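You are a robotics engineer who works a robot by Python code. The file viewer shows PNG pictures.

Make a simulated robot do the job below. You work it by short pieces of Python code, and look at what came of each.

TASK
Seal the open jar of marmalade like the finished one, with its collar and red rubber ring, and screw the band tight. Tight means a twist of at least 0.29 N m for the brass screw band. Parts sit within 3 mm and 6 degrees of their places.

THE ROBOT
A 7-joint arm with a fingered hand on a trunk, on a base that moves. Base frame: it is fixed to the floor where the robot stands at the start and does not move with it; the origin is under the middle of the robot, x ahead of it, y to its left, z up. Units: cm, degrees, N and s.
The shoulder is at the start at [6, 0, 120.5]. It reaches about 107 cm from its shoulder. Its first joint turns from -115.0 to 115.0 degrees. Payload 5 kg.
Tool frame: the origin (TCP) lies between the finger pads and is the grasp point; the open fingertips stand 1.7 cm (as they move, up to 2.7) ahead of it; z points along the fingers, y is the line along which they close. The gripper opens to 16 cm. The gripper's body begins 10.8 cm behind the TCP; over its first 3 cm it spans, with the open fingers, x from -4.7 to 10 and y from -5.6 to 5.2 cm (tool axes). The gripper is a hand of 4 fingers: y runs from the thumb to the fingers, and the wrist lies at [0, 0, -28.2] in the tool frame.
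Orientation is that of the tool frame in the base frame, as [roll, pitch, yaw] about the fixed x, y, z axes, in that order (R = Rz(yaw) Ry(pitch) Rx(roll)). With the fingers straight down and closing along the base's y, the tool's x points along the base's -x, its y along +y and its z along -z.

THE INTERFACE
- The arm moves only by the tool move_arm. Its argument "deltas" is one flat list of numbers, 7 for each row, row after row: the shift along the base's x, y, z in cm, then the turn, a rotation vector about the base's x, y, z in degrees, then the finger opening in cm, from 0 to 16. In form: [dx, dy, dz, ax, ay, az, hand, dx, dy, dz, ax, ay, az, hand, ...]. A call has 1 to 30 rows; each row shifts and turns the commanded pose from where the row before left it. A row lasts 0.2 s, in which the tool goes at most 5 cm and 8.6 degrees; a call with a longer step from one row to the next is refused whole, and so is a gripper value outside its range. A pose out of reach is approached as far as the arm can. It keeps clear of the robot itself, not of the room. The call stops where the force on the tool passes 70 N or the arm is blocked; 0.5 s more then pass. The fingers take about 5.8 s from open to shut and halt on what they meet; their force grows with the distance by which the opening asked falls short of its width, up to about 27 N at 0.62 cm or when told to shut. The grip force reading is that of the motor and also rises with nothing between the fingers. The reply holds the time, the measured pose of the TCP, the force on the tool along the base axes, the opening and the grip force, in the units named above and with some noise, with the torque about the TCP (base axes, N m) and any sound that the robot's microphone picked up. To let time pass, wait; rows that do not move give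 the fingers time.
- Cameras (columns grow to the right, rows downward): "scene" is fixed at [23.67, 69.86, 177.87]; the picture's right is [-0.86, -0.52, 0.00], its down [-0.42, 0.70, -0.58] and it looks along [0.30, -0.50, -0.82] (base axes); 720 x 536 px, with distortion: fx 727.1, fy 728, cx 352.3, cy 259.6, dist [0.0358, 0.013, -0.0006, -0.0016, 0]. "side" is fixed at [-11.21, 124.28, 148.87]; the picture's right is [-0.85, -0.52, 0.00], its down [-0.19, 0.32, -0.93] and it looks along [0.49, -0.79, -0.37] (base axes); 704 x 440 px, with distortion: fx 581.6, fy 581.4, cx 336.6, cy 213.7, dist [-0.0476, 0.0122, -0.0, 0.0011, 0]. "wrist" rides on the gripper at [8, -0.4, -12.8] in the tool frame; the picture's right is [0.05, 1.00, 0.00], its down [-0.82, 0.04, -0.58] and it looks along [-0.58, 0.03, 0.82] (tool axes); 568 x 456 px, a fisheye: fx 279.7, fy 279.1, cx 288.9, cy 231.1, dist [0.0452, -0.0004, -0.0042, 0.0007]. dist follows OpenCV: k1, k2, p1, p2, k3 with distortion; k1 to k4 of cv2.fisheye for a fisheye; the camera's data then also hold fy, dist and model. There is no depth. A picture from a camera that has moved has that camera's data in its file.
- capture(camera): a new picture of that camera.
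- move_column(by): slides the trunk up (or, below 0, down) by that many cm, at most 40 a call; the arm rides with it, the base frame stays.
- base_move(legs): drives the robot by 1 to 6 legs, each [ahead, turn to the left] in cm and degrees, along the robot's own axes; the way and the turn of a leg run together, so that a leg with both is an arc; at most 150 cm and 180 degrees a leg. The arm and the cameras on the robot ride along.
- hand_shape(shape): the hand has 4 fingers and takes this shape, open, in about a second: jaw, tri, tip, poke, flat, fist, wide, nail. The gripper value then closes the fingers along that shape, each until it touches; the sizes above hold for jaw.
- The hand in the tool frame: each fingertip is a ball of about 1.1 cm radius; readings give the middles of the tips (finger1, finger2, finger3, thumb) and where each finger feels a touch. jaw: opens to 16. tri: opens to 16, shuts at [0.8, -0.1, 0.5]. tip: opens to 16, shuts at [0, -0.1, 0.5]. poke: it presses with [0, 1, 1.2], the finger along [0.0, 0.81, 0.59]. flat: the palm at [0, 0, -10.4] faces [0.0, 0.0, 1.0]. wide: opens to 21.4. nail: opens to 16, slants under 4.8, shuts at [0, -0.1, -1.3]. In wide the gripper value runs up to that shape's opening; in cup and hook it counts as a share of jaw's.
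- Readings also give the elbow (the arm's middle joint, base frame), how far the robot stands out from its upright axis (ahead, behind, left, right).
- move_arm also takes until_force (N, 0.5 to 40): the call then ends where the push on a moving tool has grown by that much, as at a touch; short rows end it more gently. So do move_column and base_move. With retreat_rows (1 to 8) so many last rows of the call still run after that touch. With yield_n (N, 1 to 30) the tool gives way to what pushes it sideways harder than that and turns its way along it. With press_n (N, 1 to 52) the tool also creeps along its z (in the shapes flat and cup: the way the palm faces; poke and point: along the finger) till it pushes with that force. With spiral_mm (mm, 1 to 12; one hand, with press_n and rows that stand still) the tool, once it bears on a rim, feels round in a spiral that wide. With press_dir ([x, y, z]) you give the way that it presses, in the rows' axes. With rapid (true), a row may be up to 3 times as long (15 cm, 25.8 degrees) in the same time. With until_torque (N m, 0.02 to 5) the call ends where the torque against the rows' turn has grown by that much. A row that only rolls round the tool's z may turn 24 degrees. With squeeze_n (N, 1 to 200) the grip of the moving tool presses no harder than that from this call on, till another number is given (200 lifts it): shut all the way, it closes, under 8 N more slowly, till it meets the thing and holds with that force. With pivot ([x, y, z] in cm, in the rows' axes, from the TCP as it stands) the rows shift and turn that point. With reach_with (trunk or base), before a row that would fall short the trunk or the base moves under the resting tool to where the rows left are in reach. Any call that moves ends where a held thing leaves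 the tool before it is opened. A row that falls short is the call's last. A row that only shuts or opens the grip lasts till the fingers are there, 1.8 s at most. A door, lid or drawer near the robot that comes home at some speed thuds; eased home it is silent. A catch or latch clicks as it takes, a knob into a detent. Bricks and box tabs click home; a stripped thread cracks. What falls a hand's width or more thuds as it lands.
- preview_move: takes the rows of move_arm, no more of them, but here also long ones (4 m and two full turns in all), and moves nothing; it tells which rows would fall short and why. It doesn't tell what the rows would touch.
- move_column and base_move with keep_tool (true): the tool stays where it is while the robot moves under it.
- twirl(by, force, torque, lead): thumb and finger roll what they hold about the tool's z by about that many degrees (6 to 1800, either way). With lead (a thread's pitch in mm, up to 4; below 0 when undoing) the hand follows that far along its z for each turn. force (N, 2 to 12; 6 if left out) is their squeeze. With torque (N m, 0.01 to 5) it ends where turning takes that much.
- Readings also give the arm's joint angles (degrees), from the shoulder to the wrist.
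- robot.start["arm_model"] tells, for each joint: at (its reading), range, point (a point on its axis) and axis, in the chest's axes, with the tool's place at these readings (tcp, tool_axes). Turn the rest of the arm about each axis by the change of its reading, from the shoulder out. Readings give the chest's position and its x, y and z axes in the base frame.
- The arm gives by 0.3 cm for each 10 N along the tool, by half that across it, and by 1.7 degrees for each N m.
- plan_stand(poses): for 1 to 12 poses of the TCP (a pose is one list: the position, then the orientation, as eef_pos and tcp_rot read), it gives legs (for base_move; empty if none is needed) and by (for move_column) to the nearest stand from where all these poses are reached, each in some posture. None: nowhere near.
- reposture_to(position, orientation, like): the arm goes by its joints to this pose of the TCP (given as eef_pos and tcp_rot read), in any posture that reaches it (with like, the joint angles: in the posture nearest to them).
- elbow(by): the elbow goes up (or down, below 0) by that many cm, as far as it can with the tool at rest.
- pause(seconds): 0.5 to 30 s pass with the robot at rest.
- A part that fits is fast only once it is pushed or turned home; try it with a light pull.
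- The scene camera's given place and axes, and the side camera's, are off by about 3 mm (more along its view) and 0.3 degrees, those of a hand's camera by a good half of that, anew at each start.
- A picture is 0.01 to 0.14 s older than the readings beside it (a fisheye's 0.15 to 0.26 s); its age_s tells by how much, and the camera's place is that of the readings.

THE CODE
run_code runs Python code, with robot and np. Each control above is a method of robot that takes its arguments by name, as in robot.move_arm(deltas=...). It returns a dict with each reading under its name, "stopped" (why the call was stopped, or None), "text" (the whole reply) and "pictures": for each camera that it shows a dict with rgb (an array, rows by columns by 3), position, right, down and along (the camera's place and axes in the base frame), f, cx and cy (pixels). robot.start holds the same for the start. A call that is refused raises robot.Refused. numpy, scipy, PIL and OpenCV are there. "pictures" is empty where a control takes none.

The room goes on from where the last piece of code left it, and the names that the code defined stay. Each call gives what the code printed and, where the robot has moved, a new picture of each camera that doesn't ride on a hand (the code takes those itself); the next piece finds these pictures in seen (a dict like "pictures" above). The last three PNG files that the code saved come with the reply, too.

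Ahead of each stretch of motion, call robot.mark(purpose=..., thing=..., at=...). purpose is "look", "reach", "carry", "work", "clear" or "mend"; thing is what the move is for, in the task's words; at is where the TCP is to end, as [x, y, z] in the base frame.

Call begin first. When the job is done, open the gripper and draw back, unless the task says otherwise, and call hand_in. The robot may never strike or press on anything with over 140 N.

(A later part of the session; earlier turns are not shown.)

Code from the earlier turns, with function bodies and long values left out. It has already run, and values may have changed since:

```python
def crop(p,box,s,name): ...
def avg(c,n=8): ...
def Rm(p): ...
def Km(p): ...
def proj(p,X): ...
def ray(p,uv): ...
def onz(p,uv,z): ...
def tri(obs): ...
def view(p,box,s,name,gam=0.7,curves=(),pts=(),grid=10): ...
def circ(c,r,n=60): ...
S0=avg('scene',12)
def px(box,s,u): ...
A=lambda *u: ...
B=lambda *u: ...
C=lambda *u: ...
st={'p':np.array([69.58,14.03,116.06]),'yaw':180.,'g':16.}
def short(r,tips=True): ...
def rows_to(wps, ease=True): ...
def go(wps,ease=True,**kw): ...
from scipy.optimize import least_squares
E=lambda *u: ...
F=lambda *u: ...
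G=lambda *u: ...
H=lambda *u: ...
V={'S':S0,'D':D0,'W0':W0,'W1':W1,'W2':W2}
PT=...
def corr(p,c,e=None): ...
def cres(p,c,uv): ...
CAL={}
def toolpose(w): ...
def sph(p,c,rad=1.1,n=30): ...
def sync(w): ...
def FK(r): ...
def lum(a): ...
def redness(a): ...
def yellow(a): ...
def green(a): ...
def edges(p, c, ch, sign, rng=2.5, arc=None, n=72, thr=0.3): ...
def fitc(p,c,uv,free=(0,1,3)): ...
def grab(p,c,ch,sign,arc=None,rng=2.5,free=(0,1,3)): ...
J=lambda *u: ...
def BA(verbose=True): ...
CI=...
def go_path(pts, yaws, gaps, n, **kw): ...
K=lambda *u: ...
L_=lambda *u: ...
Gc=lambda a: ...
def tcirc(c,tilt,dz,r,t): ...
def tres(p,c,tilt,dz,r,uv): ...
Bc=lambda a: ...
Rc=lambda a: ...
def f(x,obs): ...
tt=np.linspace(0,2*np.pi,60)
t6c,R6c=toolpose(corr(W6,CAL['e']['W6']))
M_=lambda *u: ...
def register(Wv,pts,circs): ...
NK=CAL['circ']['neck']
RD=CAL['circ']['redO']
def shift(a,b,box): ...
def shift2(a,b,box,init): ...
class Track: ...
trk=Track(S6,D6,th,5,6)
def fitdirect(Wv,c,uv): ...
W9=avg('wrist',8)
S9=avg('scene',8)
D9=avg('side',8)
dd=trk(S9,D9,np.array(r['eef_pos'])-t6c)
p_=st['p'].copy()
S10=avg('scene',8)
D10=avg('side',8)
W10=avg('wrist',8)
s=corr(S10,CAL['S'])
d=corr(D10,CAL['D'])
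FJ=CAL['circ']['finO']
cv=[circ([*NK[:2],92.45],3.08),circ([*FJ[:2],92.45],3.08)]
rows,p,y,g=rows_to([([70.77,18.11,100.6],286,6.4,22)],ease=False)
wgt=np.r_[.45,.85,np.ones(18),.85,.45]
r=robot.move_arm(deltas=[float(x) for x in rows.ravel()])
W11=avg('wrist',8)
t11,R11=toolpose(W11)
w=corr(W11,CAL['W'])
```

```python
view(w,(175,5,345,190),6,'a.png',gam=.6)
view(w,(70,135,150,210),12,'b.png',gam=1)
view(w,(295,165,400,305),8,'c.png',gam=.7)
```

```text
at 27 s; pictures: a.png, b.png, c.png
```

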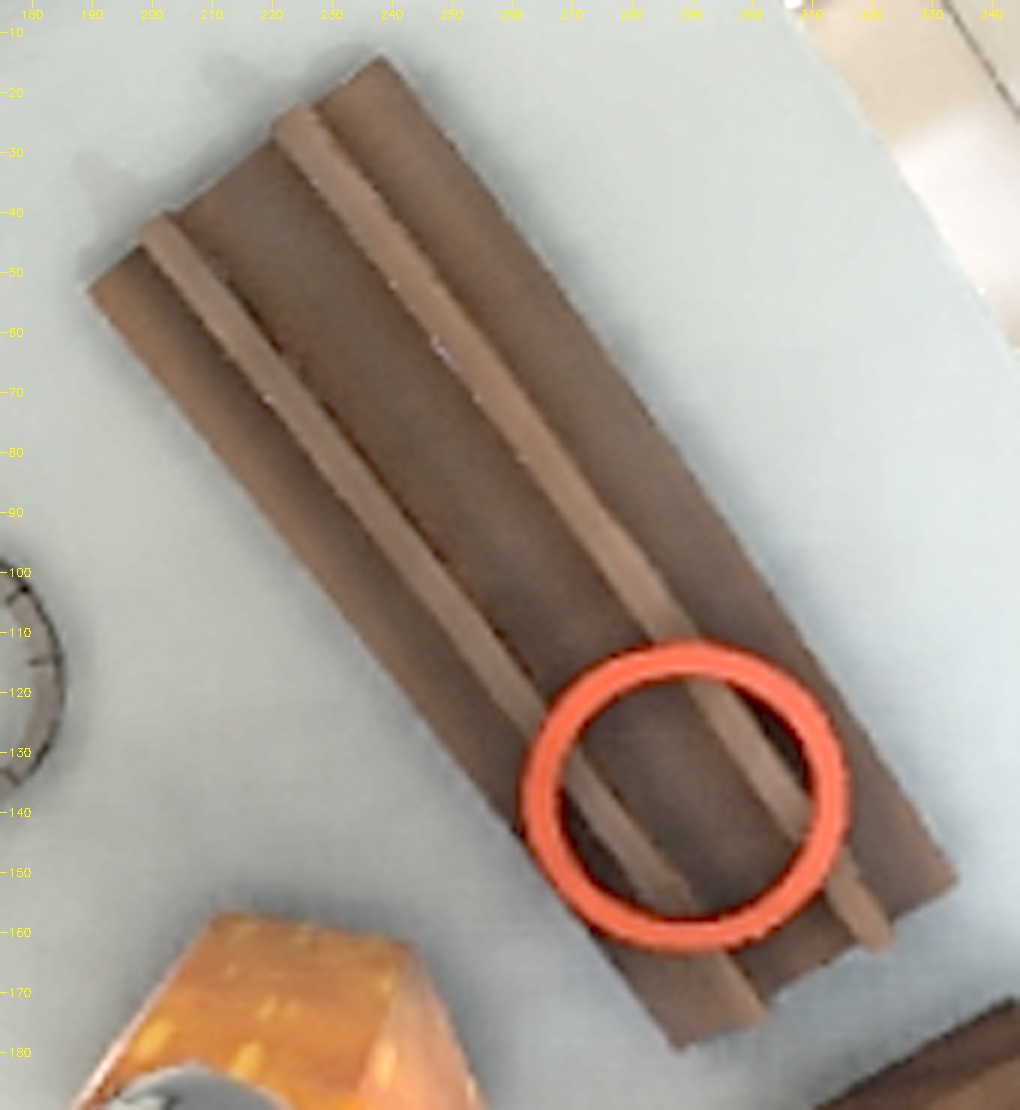

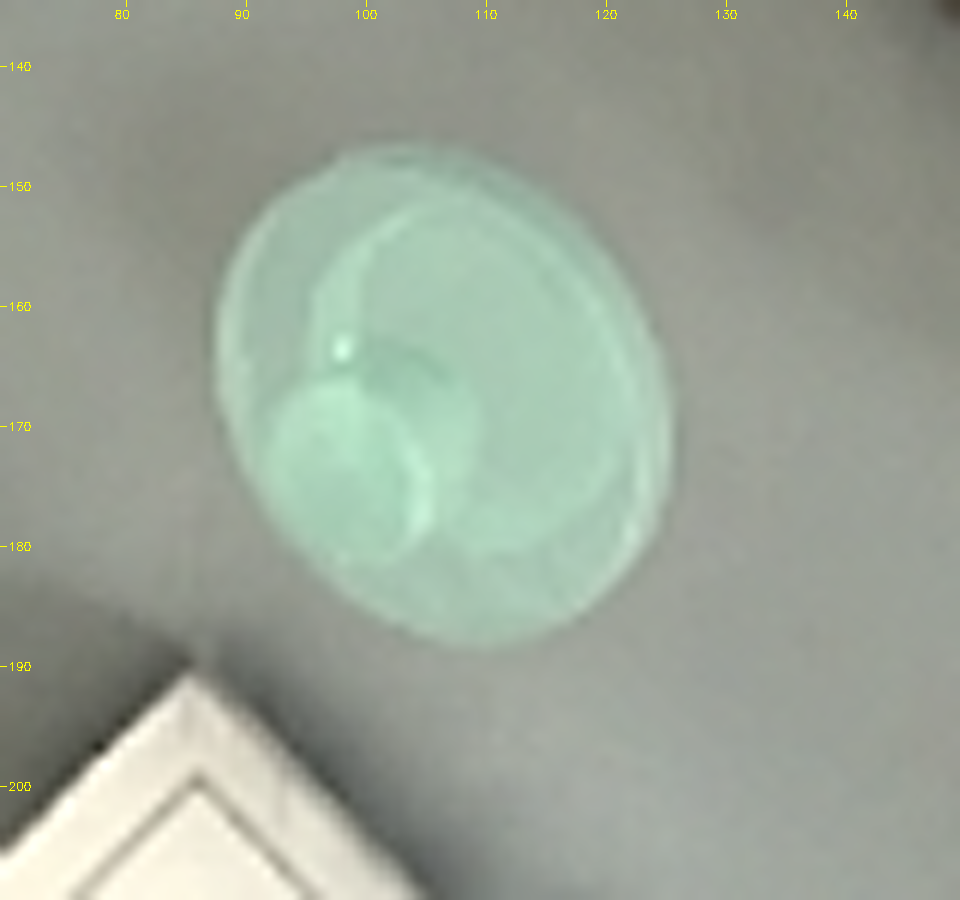

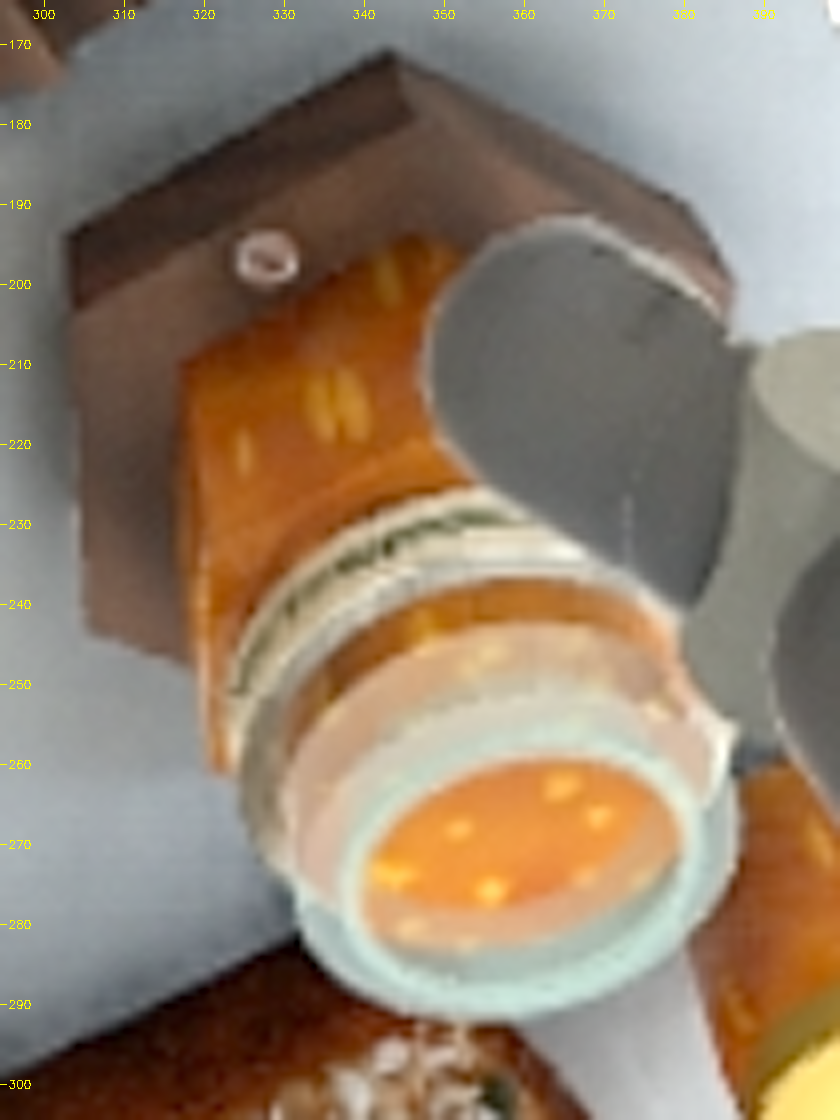

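```python
N_=lambda *u:px((175,5),6,u);O_=lambda *u:px((70,135),12,u);Q_=lambda *u:px((295,165),8,u)
V['W11']=W11
for k,u in {'rackA':N_(677,1053),'rackB':N_(960,883),'rackC':N_(383,55),'rackD':N_(85,289),'rail1':N_(289,112),'rail2':N_(149,222),'rail3':N_(882,948),'rail4':N_(759,1025),'poster':O_(190,672),'lid':O_(444,396),'knob':O_(347,473),'h54':Q_(84,632),'h234':Q_(738,280)}.items(): PT[k]['W11']=u
PT['screw2']={'W1':H(285,702),'W11':Q_(267,259)}
PT['rackC'].pop('W6')
CI.pop('lipI')
o=np.array([0.05,-.3,0,0])
CI['redO']['obs']['W11']=grab(w,RD+o,Rc,-1)
CI['redI']['obs']['W11']=grab(w,CAL['circ']['redI']+o,Rc,1)
CI['neck']['obs']['W11']=grab(w,NK+o,Gc,-1,arc=[(115,15),(-115,15)],free=(0,1))
for k in CI: CI[k]['init']=list(CAL['circ'][k])
EEF={'W0':[52.58,14.04,116.06],'W2':[76.91,13.07,100.59],'W3':[77.26,13.1,89.42],'W6':[61.74,24.95,99.72],'W11':[70.66,18.12,100.68]}
def eefprior(x):
    wn=[k for k in V if k[0]=='W']
    return np.concatenate([(toolpose(corr(V[k],x[18+6*i:24+6*i]))[0]-EEF[k])/.08 for i,k in enumerate(wn) if k in EEF])
EXTRA=[eefprior]
BA()
NK=CAL['circ']['neck'];RD=CAL['circ']['redO'];FJ=CAL['circ']['finO']
```

```text
[70.8  17.75 86.49  2.62] 70 rms 0.19
   [70.8  17.75 86.55  2.15] 71 rms 0.15
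   [61.64 24.64 95.5   2.58] 12 rms 0.13
cost 102.74377543325306 1777
S [ 0.1   0.04 -0.53  0.17 -0.27  0.34] D [-0.16  0.04  0.05  0.17  0.17 -0.11] W [-0.1   0.11  0.19  0.02 -0.02  0.05] [0.04 0.11 0.16 0.08 0.07 0.1 ]
W0 [ 0.    0.05  0.03  0.03  0.02 -0.03] tool [ 52.63  14.01 116.11]
W1 [ 0.12 -0.46 -0.46 -0.12  0.01 -0.03] tool [ 68.97  13.98 116.02]
W2 [-0.   -0.15  0.   -0.04 -0.08  0.23] tool [ 76.86  13.09 100.62]
W3 [-0.04  0.07 -0.05  0.    0.01  0.01] tool [77.42 12.97 89.38]
W6 [ 0.06 -0.06 -0.02  0.01 -0.03  0.  ] tool [61.73 24.91 99.8 ]
W11 [ 0.02  0.09  0.18  0.01  0.06 -0.09] tool [ 70.72  17.99 100.59]
rackA [69.24 22.97 85.19] [0.05 0.05 0.21] {'S': (-0.2, 0.1), 'W0': (0.2, 0.3), 'W1': (0.4, -0.1), 'W2': (-0.4, 0.2), 'W11': (-0.1, -0.0)}
rackB [65.64 18.19 85.19] [0.05 0.05 0.23] {'W0': (0.1, -0.0), 'W1': (-0.0, -0.2), 'W2': (-0.1, 0.2), 'W11': (-0.2, 0.2)}
rackC [79.02  8.09 85.28] [0.06 0.06 0.23] {'S': (-0.2, -0.4), 'W0': (-0.1, 0.0), 'W1': (-0.0, 0.3), 'W2': (0.2, -0.0), 'W3': (0.1, -0.2), 'W11': (0.4, -0.1)}
rackD [82.62 12.83 85.24] [0.08 0.06 0.24] {'S': (-0.7, -0.6), 'W1': (-0.2, 0.5), 'W2': (0.1, -0.1), 'W3': (-0.1, -0.3), 'W11': (0.4, -0.0)}
rail1 [79.99  9.42 86.12] [0.07 0.06 0.23] {'W0': (-0.7, 0.5), 'W1': (-0.6, -0.1), 'W2': (0.2, -0.0), 'S': (0.2, -0.2), 'W3': (-0.0, -0.3), 'W11': (-0.2, 0.4)}
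rail2 [81.59 11.52 86.13] [0.07 0.06 0.23] {'W1': (-0.4, 0.2), 'W2': (0.4, -0.2), 'S': (-0.2, -0.1), 'W3': (0.0, 0.0), 'W11': (0.4, -0.0)}
rail3 [66.71 19.5  86.15] [0.05 0.05 0.23] {'W0': (-0.1, -0.3), 'W1': (0.2, 0.2), 'W2': (-0.2, 0.1), 'W11': (-0.1, 0.2)}
rail4 [68.23 21.6  86.01] [0.05 0.06 0.24] {'W0': (-0.5, 0.6), 'W1': (0.3, -1.0), 'W2': (-0.0, -0.3), 'W11': (-0.4, -0.3)}
poster [94.04 31.82 85.35] [0.21 0.16 0.32] {'W2': (0.1, -1.0), 'W1': (-0.4, 0.1), 'W0': (-0.3, 0.2), 'W11': (-0.4, -0.1)}
screw [58.57 27.23 87.35] [0.06 0.06 0.23] {'S': (-0.2, -0.0), 'W0': (0.1, -0.2), 'W6': (-0.0, 0.1)}
collar [77.46 12.97 87.21] [0.07 0.06 0.23] {'S': (-0.1, -0.1), 'W0': (0.1, -0.1), 'D': (0.4, 0.2), 'W1': (0.1, 0.3), 'W2': (-0.0, -0.0)}
fin [75.81 25.64 96.77] [0.06 0.06 0.2 ] {'S': (0.1, -0.2), 'W0': (0.1, -0.1), 'D': (-0.2, 0.2), 'W1': (0.1, -0.1), 'W2': (0.0, 0.1)}
band [38.34 38.31 87.3 ] [0.09 0.1  0.21] {'S': (-0.0, 0.1), 'D': (-0.1, -0.1), 'W0': (-0.1, -0.1)}
lid [90.35 27.34 85.8 ] [0.09 0.07 0.22] {'S': (0.3, 0.3), 'D': (-0.1, -0.2), 'W1': (-0.1, 0.0), 'W2': (-0.1, -0.2), 'W11': (-0.4, -0.0)}
knob [90.3  27.29 87.64] [0.09 0.07 0.22] {'S': (0.1, -0.0), 'D': (-0.0, -0.1), 'W2': (0.2, -0.3), 'W11': (-0.2, -0.2)}
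h174 [56.45 25.54 87.11] [0.06 0.07 0.23] {'S': (-0.6, -0.4), 'W1': (-0.5, 0.1), 'W6': (-0.3, -0.5)}
h234 [58.56 20.53 87.17] [0.05 0.06 0.21] {'S': (0.3, -0.3), 'W1': (1.8, -0.7), 'W6': (0.1, 0.2), 'W11': (-0.4, -0.5)}
h54 [64.91 29.09 87.29] [0.05 0.06 0.21] {'S': (-0.2, 0.0), 'W6': (-0.0, 0.0), 'W11': (0.1, -0.0)}
screw2 [64.85 22.49 87.26] [0.07 0.09 0.27] {'W1': (0.1, 0.1), 'W11': (0.1, -0.1)}
redO [70.77 18.03 86.46  2.6 ] [0.04 0.04 0.2  0.01] {'S': 0.27, 'W0': 0.33, 'W1': 0.17, 'W2': 0.15, 'W3': 0.23, 'W6': 0.18, 'W11': 0.2}
redI [70.77 18.03 86.52  2.14] [0.04 0.04 0.2  0.01] {'S': 0.19, 'W0': 0.41, 'W1': 0.19, 'W2': 0.17, 'W3': 0.19, 'W11': 0.18}
finO [75.83 25.69 96.79  2.98] [0.05 0.05 0.19 0.01] {'S': 0.18, 'W0': 0.34, 'W1': 0.43, 'W2': 0.27}
colO [77.5  12.94 87.22  3.09] [0.05 0.05 0.21 0.01] {'S': 0.15, 'W0': 0.24, 'W1': 0.24, 'W2': 0.25, 'W3': 0.27}
neck [61.74 24.85 95.48  2.58] [0.04 0.05 0.2  0.03] {'S': 0.15, 'W0': 0.13, 'W1': 0.13, 'W6': 0.17, 'W11': 0.15}
at 27 s; pictures: none, as the robot has not moved
```

```python
def zprior(x):
    wn=[k for k in V if k[0]=='W'];n0=18+6*len(wn);pn=list(PT)
    return np.array([(np.mean([x[n0+3*pn.index(k)+2] for k in ['rackA','rackB','rackC','rackD']])-85.42)/.05])
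EXTRA=[eefprior,zprior]
for k in CI: CI[k]['init']=list(CAL['circ'][k])
BA(False)
NK=CAL['circ']['neck'];RD=CAL['circ']['redO'];FJ=CAL['circ']['finO'];RI=CAL['circ']['redI']
st['p']=toolpose(corr(W11,CAL['e']['W11']))[0]
r=go([([RD[0]-.12,RD[1]-.03,89.4],286,6.8,9)])
W12=avg('wrist',8);w=corr(W12,CAL['W'])
uo=grab(w,RD,Rc,-1,rng=4);ui=grab(w,RI,Rc,1,rng=4)
w12,t12,R12=register(W12,{},[(RD,uo),(RI,ui)])
print('ring in tool',((RD[:3]-t12)@R12).round(2))
tw=t12+np.array(r['fingertips'])@R12.T
view(w12,(150,100,430,290),4,'a.png',curves=[circ(RD,RD[3])]+[sph(w12,tw[i]-[0,0,2],rr) for i,rr in ((1,1.05),(3,1.25))],grid=20)
```

```text
cost 103.17641241633333 1778
S [ 0.1  -0.   -0.6   0.14 -0.27  0.34] D [-0.16  0.01  0.07  0.12  0.17 -0.1 ] W [-0.1   0.19  0.07  0.03 -0.02  0.06] [0.04 0.07 0.08 0.08 0.07 0.1 ]
W0 [ 0.01  0.05  0.04  0.03  0.02 -0.03] tool [ 52.63  14.02 116.1 ]
W1 [ 0.13 -0.47 -0.46 -0.12  0.01 -0.03] tool [ 68.97  13.99 116.01]
W2 [-0.01 -0.15 -0.   -0.04 -0.08  0.23] tool [ 76.86  13.09 100.63]
W3 [-0.04  0.08 -0.06  0.    0.01  0.  ] tool [77.42 12.97 89.39]
W6 [ 0.06 -0.05 -0.02  0.01 -0.04  0.  ] tool [61.73 24.91 99.8 ]
W11 [ 0.02  0.09  0.18  0.01  0.06 -0.09] tool [ 70.72  17.99 100.59]
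redO [70.77 18.03 86.63  2.6 ] [0.04 0.04 0.07 0.01] {'S': 0.28, 'W0': 0.33, 'W1': 0.17, 'W2': 0.15, 'W3': 0.23, 'W6': 0.18, 'W11': 0.2}
redI [70.77 18.03 86.69  2.14] [0.04 0.04 0.07 0.01] {'S': 0.18, 'W0': 0.4, 'W1': 0.19, 'W2': 0.17, 'W3': 0.18, 'W11': 0.19}
finO [75.82 25.68 96.95  2.98] [0.05 0.05 0.08 0.01] {'S': 0.18, 'W0': 0.34, 'W1': 0.43, 'W2': 0.27}
colO [77.5  12.94 87.4   3.08] [0.05 0.05 0.08 0.01] {'S': 0.15, 'W0': 0.25, 'W1': 0.24, 'W2': 0.25, 'W3': 0.27}
neck [61.74 24.85 95.64  2.58] [0.04 0.05 0.09 0.03] {'S': 0.15, 'W0': 0.13, 'W1': 0.13, 'W6': 0.17, 'W11': 0.15}
clock: 29.4
eef_pos: [70.73, 18.18, 89.4]
tcp_rot: [-180.0, -0.1, -74.0]
contact_force: [-0.4, -1.2, 0.6]
ft_torque: [0.01, 0.02, -0.01]
finger_gap: 6.73
grip_force: 0.1
fingertips: [[2.99, 12.28, -1.28], [0.0, 4.32, 0.6], [-2.99, 12.45, -1.52], [0.01, -4.61, 0.31]]
joint angles: [5.7, 42.9, 32.6, 109.7, -48.1, 44.3, -157.7]
joints allow a turn about the tool's z of: [360.0, -20.0]
   [70.8  17.78 86.63  2.6 ] 63 rms 0.19
   [70.81 17.77 86.69  2.14] 64 rms 0.14
reg [-0.04  0.19  0.13  0.06  0.02  0.01] cost 4.4
tool [70.63 18.01 89.48]
ring in tool [ 0.02 -0.14  2.86]
at 29 s; pictures: scene, side, a.png
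```

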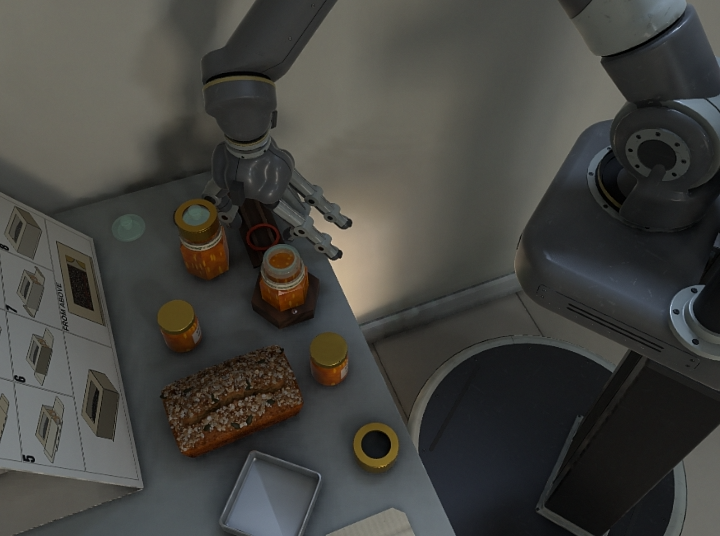

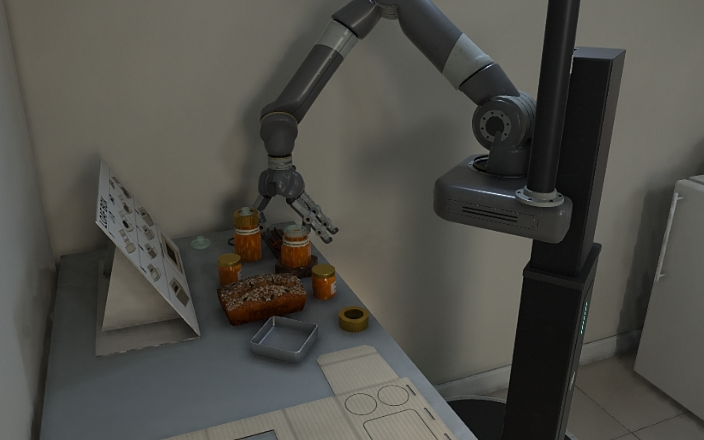

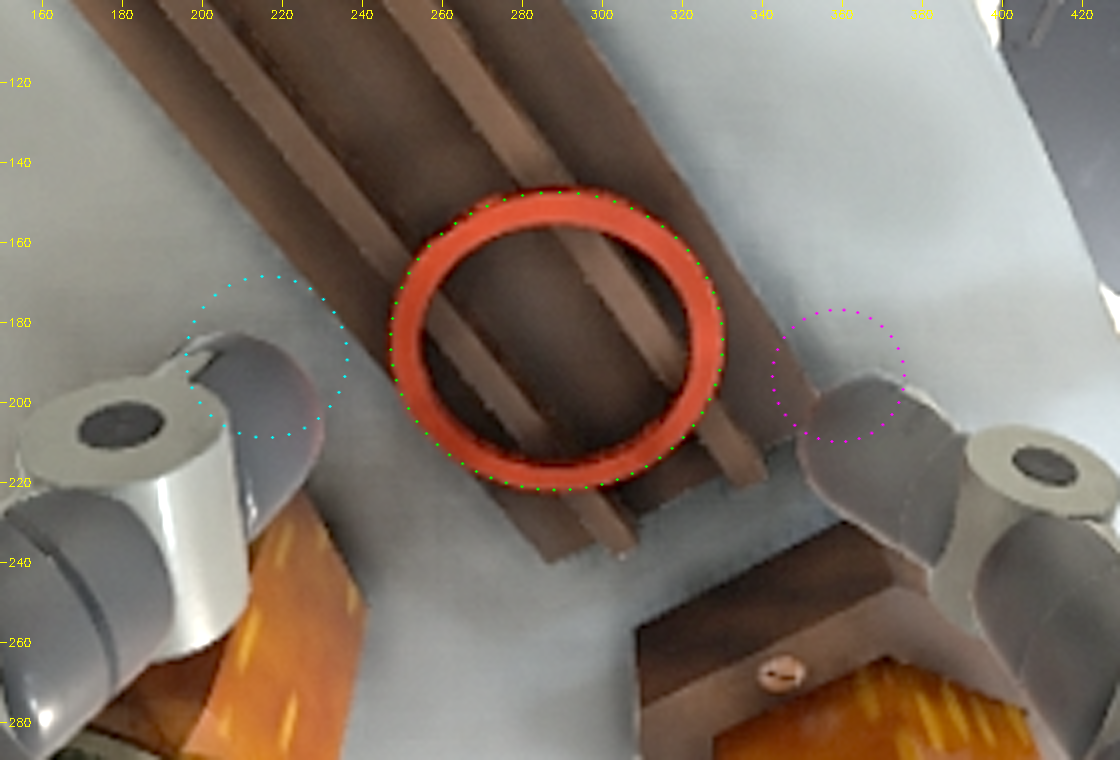

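```python
st['p']=t12.copy()
tg=[70.73,18.02,87.36]
r=go([(tg,286,6.3,4),(tg,286,4.6,1),(tg,286,4.6,2)],squeeze_n=8)
W13=avg('wrist',8);w=corr(W13,CAL['W'])
view(w,(170,110,410,290),4.5,'a.png',grid=20)
```

```text
clock: 32.3
eef_pos: [70.77, 18.19, 87.37]
tcp_rot: [-179.9, -0.1, -74.0]
contact_force: [0.6, 0.0, 0.5]
mean force: [0.13, -0.13, 0.03]
ft_torque: [-0.01, -0.03, -0.01]
finger_gap: 4.68
grip_force: 5.0
fingertips: [[3.03, 10.02, 0.2], [0.02, 3.26, 0.53], [-3.03, 10.37, 0.11], [0.01, -3.66, 0.35]]
touch: [-, [0.03, 2.54, 0.63], -, [0.02, -2.61, 0.76]]
joint angles: [4.5, 45.1, 31.1, 109.3, -49.3, 42.2, -155.8]
joints allow a turn about the tool's z of: [360.0, -20.0]
at 32 s; pictures: scene, side, a.png
```

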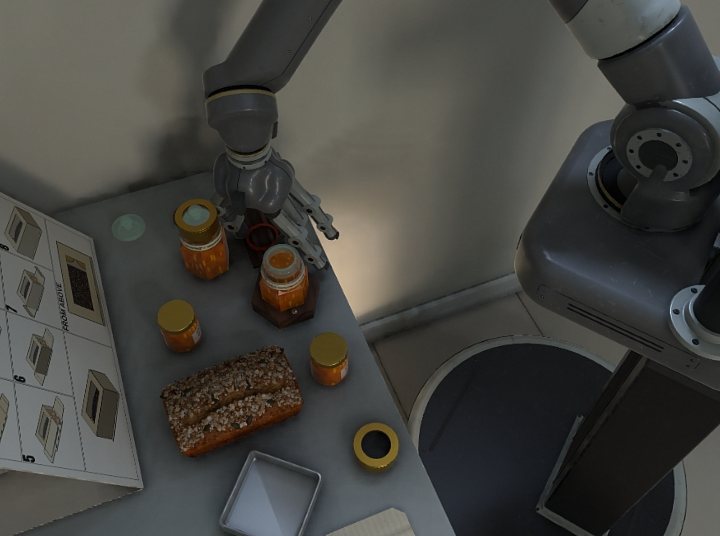

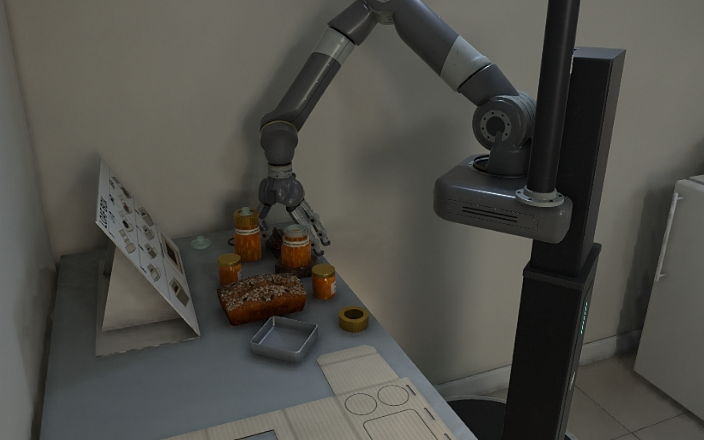

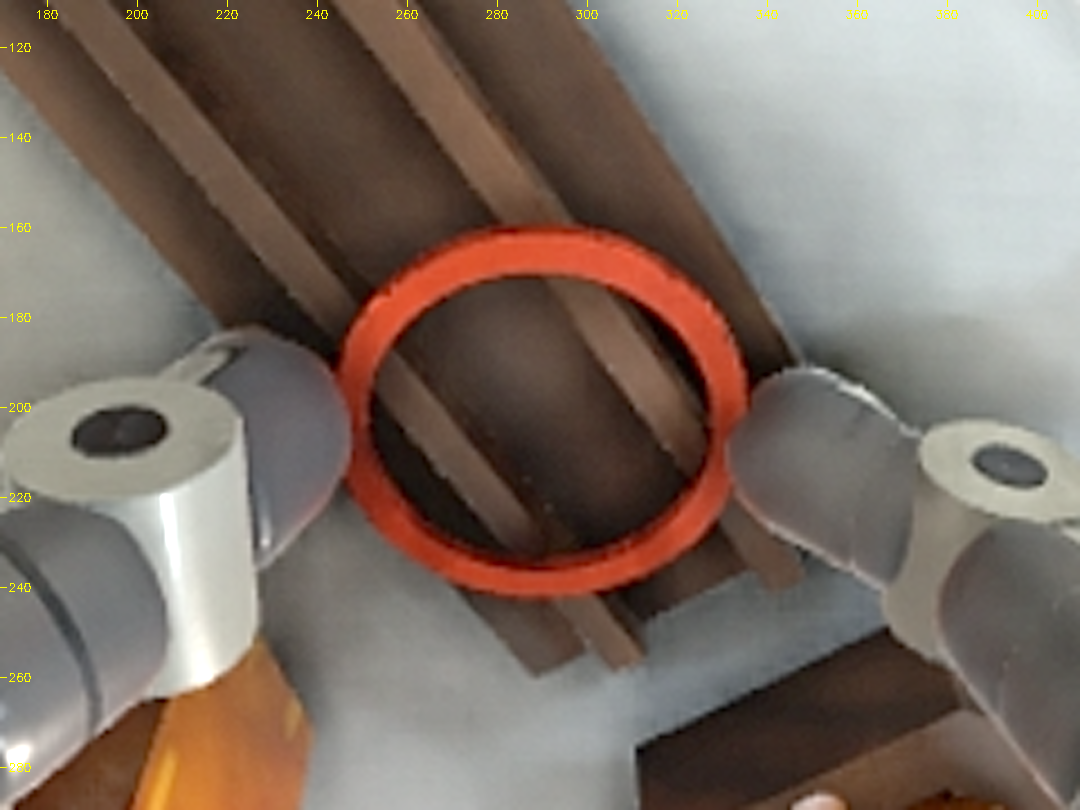

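```python
robot.mark(purpose='carry',thing='red rubber ring',at=[61.7,24.85,96.7])
r=go([([70.73,18.02,88.4],286,4.6,2),([70.73,18.02,97.6],286,4.6,5)],ease=False)
W14=avg('wrist',4)
view(W14,(170,110,410,290),4.5,'a.png',grid=20)
if r['stopped'] is None and r['grip_force']>2.5 and 'touch' in r:
    r=go_path([[70.2,18.4,100.0],[63.5,23.5,100.0],[61.72,24.84,98.6]],[286]*3,[4.6]*3,8)
    W15=avg('wrist',8);S15=avg('scene',8);D15=avg('side',8);w=corr(W15,CAL['W'])
    view(w,(200,90,380,270),6,'b.png',grid=20,curves=[circ(NK,NK[3])])
    view(S15,(240,215,325,300),11,'c.png')
```

```text
clock: 34.2
eef_pos: [70.77, 18.23, 97.54]
tcp_rot: [-179.9, -0.1, -74.0]
contact_force: [-0.1, -0.2, -0.5]
ft_torque: [-0.02, -0.02, 0.04]
finger_gap: 4.76
grip_force: 7.6
fingertips: [[3.01, 10.05, 0.16], [0.02, 3.26, 0.53], [-3.01, 10.07, 0.2], [0.01, -3.66, 0.35]]
touch: [-, [0.01, 2.47, 0.59], -, [-0.05, -2.66, 0.76]]
joint angles: [10.2, 34.9, 38.5, 109.3, -44.0, 53.7, -165.7]
joints allow a turn about the tool's z of: [360.0, -10.0]
clock: 36.3
eef_pos: [61.92, 24.85, 98.49]
tcp_rot: [-179.9, -0.1, -74.0]
contact_force: [-0.4, 0.6, 0.6]
ft_torque: [0.05, 0.02, 0.0]
finger_gap: 4.72
grip_force: 6.7
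fingertips: [[3.0, 10.15, 0.09], [-0.02, 3.44, 0.65], [-3.05, 10.23, 0.01], [0.01, -3.66, 0.35]]
touch: [-, [-0.03, 2.49, 0.58], -, [-0.07, -2.56, 0.68]]
joint angles: [2.2, 28.3, 40.8, 118.2, -40.4, 50.0, -153.3]
joints allow a turn about the tool's z of: [360.0, -30.0]
at 36 s; pictures: scene, side, a.png, b.png, c.png
```

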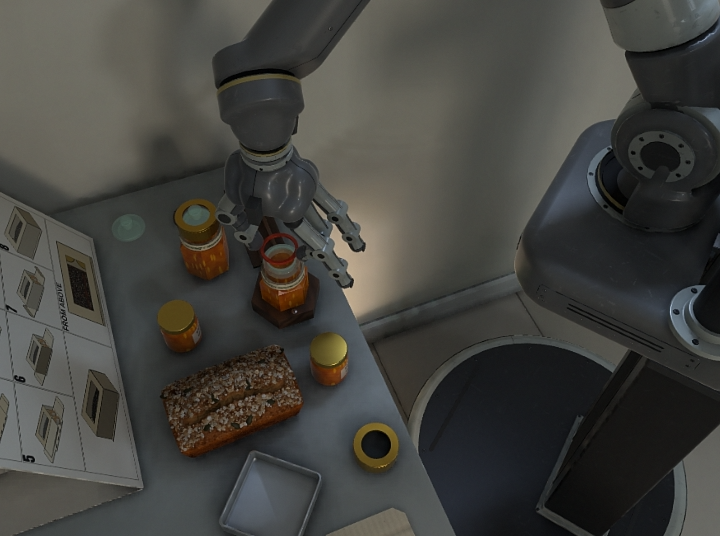

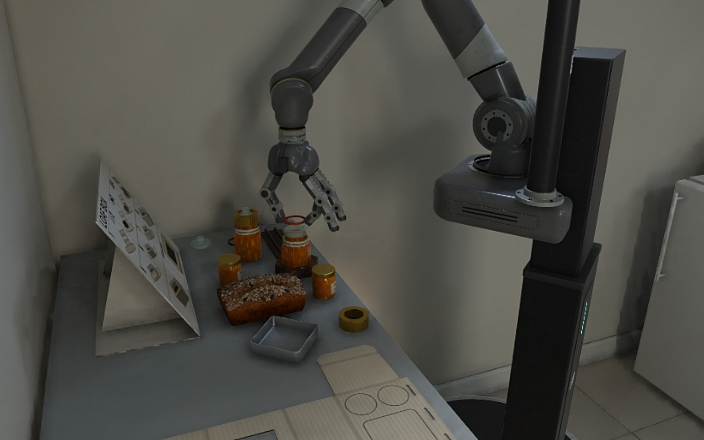

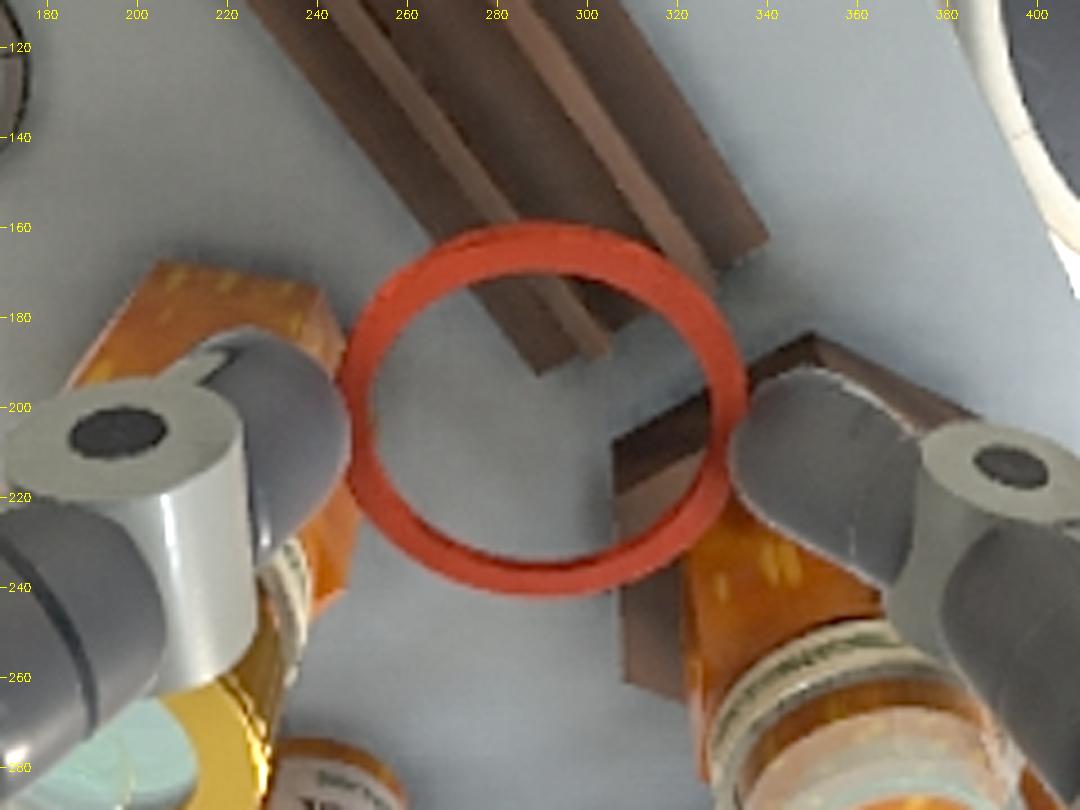

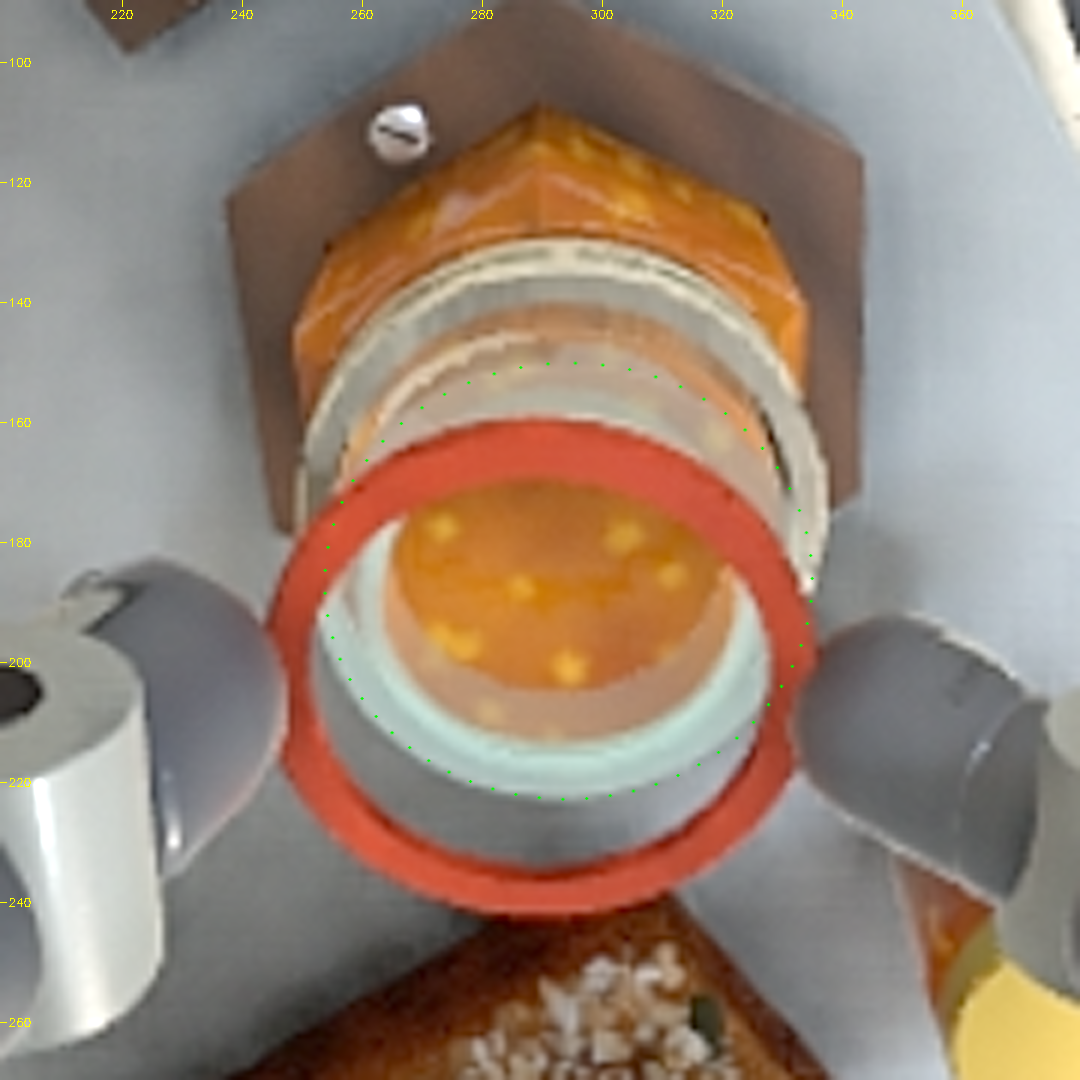

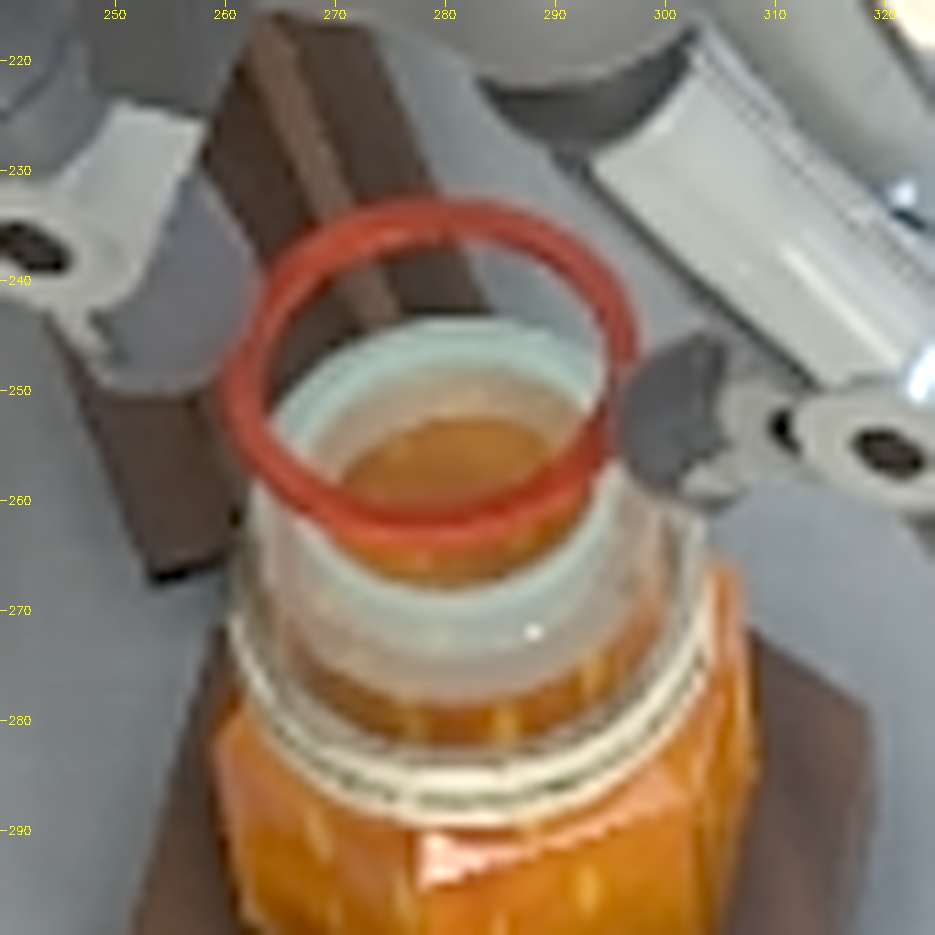

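```python
T_=lambda *u:px((200,90),6,u)
s15=corr(S15,CAL['S']);print('scene drift',shift(S0,S15,(160,340,350,460)),'jar',shift(S0,S15,(268,291,300,302)))
uns=grab(s15,NK,Gc,-1,arc=[(180,45)],free=(0,1))
uns10=grab(corr(S10,CAL['S']),NK,Gc,-1,arc=[(180,80)],free=(0,1));uns0=grab(corr(S0,CAL['S']),NK,Gc,-1,arc=[(180,80)],free=(0,1))
NK2,_=fitc(corr(S10,CAL['S']),NK,uns10,(0,1))
un=grab(w,NK2,Gc,-1,arc=[(180,65)],free=(0,1))
w15,t15,R15=register(W15,{'screw2':T_(400,134),'h234':T_(864,157),'h174':T_(861,494),'rackA':T_(129,55)},[(NK2,un)])
def ringfit(wv,sv,c0):
    ob=[]
    for p,rg in ((wv,4),(sv,2)):
        ob.append((p,0,0,grab(p,[*c0,2.6],redness,-1,arc=(180,60),free=(0,1),rng=rg)))
        ob.append((p,1,1,grab(p,[*(c0-[0,0,.3]),2.15],redness,1,arc=(180,60),free=(0,1),rng=rg)))
        ob.append((p,1,0,grab(p,[*(c0-[0,0,.3]),2.6],Gc,1,arc=(0,50),free=(0,1),rng=rg)))
        ob.append((p,0,1,grab(p,[*c0,2.15],Gc,-1,arc=(0,65),free=(0,1),rng=rg)))
    f=lambda x:np.concatenate([tres(p,x[:3],x[3:5],-x[5]*b,x[6+i],u) for p,b,i,u in ob])
    s_=least_squares(f,np.r_[c0,0,0,.3,2.6,2.15],loss='soft_l1',f_scale=.3);print('RING',s_.x.round(2),np.sqrt(np.mean(s_.fun**2)).round(2));return s_.x
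xr=ringfit(w15,s15,t15-[0,0,.7])
print(NK2.round(2),'ring in tool',((xr[:3]-t15)@R15).round(2))
cv=[tcirc(xr[:3],xr[3:5],-xr[5]*b,xr[6+i],tt) for b in (0,1) for i in (0,1)]
view(w15,(230,135,355,255),9,'a.png',curves=cv+[circ(NK2,NK2[3]),circ([*NK2[:2],96.1],2.05)])
w9=corr(W9,CAL['W']);u9=grab(w9,NK2,Gc,-1,arc=[(180,60),(-110,15)],free=(0,1),rng=4);w9,_,_=register(W9,{},[(NK2,u9)])
view(w9,(230,165,365,285),8,'b.png',curves=[circ(NK2,NK2[3]),circ([*NK2[:2],96.1],2.05),circ([*NK2[:2],96.1],1.83),circ(NK2,2.05)])
```

```text
scene drift [-0.01 -0.09] jar [-0.11  0.37]
   [61.73 24.93 95.64  2.58] 18 rms 0.12
   [61.72 24.93 95.64  2.58] 30 rms 0.12
   [61.74 24.87 95.64  2.58] 30 rms 0.12
   [61.84 24.86 95.64  2.58] 24 rms 0.13
reg [ 0.08  0.08  0.01  0.01 -0.03  0.05] cost 3.6
tool [61.89 24.81 98.7 ]
   [61.95 24.87 98.    2.6 ] 24 rms 0.08
   [61.93 24.92 97.7   2.15] 24 rms 0.21
   [61.99 24.84 97.7   2.6 ] 19 rms 0.18
   [61.91 24.92 98.    2.15] 17 rms 0.47
   [61.84 24.86 98.    2.6 ] 22 rms 0.12
   [61.83 24.83 97.7   2.15] 24 rms 0.13
   [62.   24.57 97.7   2.6 ] 16 rms 0.35
   [61.92 24.87 98.    2.15] 26 rms 0.13
RING [6.195e+01 2.487e+01 9.787e+01 5.900e-01 8.600e-01 4.000e-02 2.660e+00
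 2.080e+00] 0.54
[61.72 24.93 95.64  2.58] ring in tool [-0.05 -0.07  0.82]
   [61.74 24.87 95.64  2.58] 29 rms 0.25
reg [ 0.01 -0.04 -0.01 -0.01 -0.    0.  ] cost 1.9
tool [61.52 24.9  93.41]
at 36 s; pictures: a.png, b.png
```

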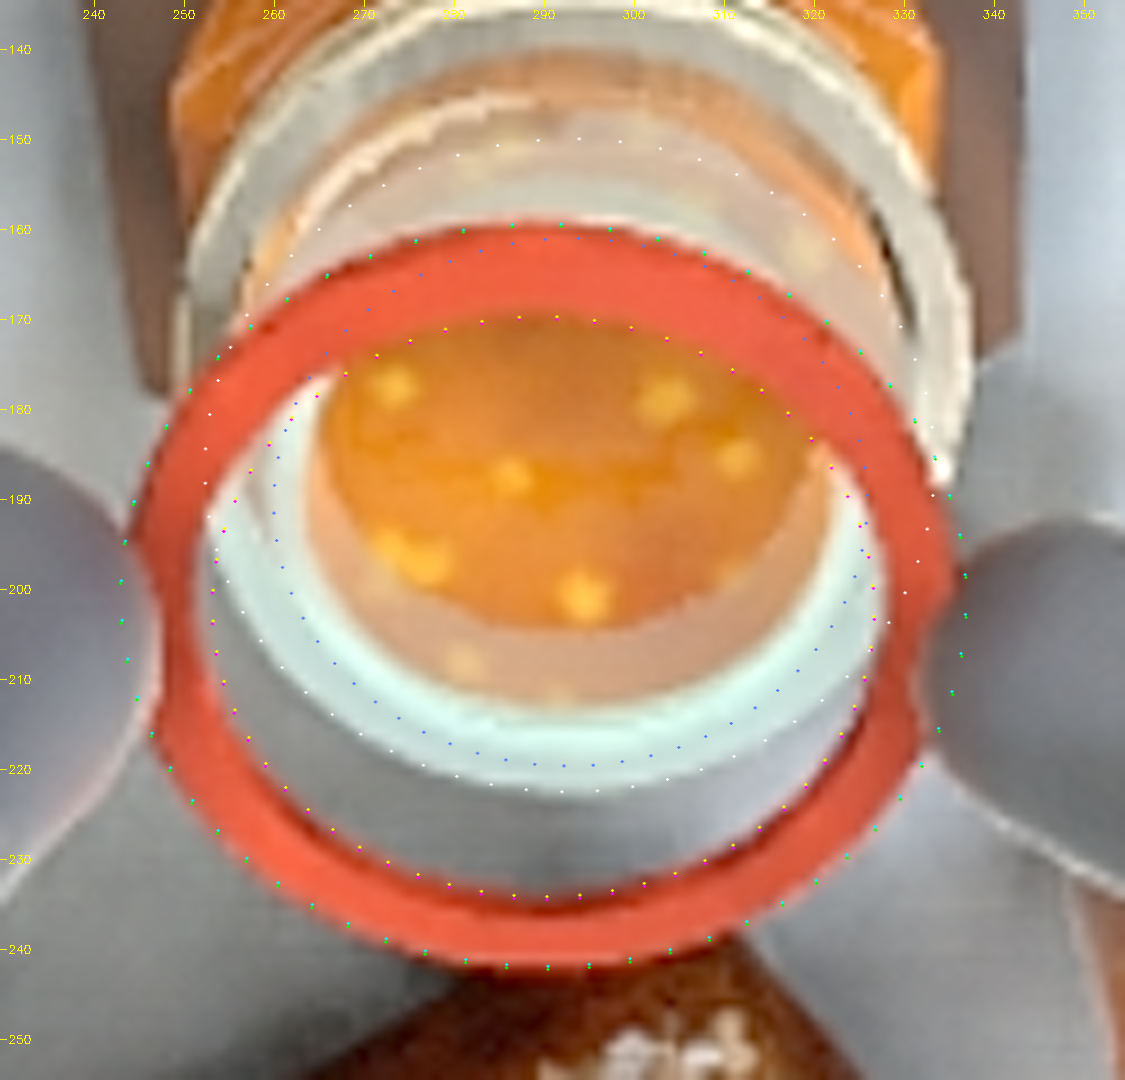

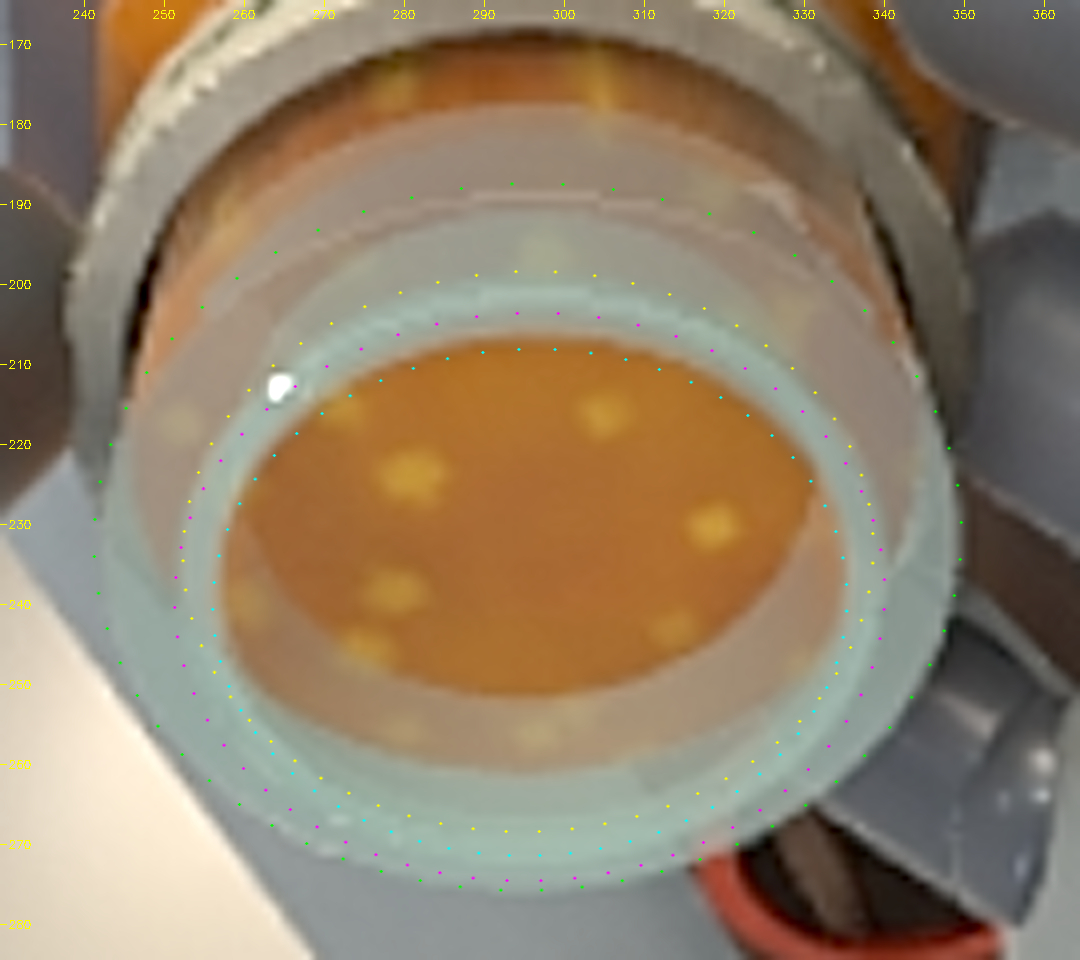

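```python
ring_t=(np.array([61.94,24.87,97.85])-t15)@R15
st['p']=t15.copy()
r=go([(t15+[-.22,.05,-1.35],286,4.6,3)])
def ringcheck():
    global W16,S16,D16
    W16=avg('wrist',6);S16=avg('scene',6);D16=avg('side',6);w=corr(W16,CAL['W']);s=corr(S16,CAL['S'])
    print('ring shift in hand',shift(W15,W16,(262,232,320,238)))
    c=st['p']+R15@ring_t
    for S_,c_ in ((S15,np.array([61.94,24.87,97.85])),(S16,c)):
        u=grab(corr(S_,CAL['S']),[*c_,2.66],redness,-1,arc=[(180,70),(-80,20)],free=(0,1),rng=2)
    view(w,(220,90,365,255),7,'a.png',grid=20)
    view(S16,(240,220,325,300),11,'b.png')
    view(D16,(265,205,325,255),14,'c.png')
ringcheck()
th2=t15+R15@np.array([-1.3,-4.5,-1.4])
trk=Track(S15,D15,th2,5,6);print('ring by tracking',(np.array([61.94,24.87,97.85])+trk(S16,D16,st['p']-t15)).round(2))
```

```text
clock: 37.4
eef_pos: [61.63, 25.08, 97.33]
tcp_rot: [-179.9, -0.1, -74.0]
contact_force: [-0.3, -0.4, 0.2]
ft_torque: [0.02, -0.04, -0.02]
finger_gap: 4.75
grip_force: 6.3
fingertips: [[3.02, 10.72, -0.22], [0.01, 3.28, 0.58], [-3.05, 10.69, -0.21], [-0.07, -3.67, 0.41]]
touch: [-, [-0.07, 2.48, 0.67], -, [0.08, -2.63, 0.75]]
joint angles: [1.2, 29.6, 39.8, 118.8, -41.4, 48.1, -151.4]
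joints allow a turn about the tool's z of: [360.0, -30.0]
ring shift in hand [-0.64  0.19]
   [61.87 24.83 97.85  2.66] 32 rms 0.18
   [61.64 24.87 96.5   2.66] 35 rms 0.25
ring by tracking [61.71 24.93 96.56]
at 37 s; pictures: scene, side, a.png, b.png, c.png
```

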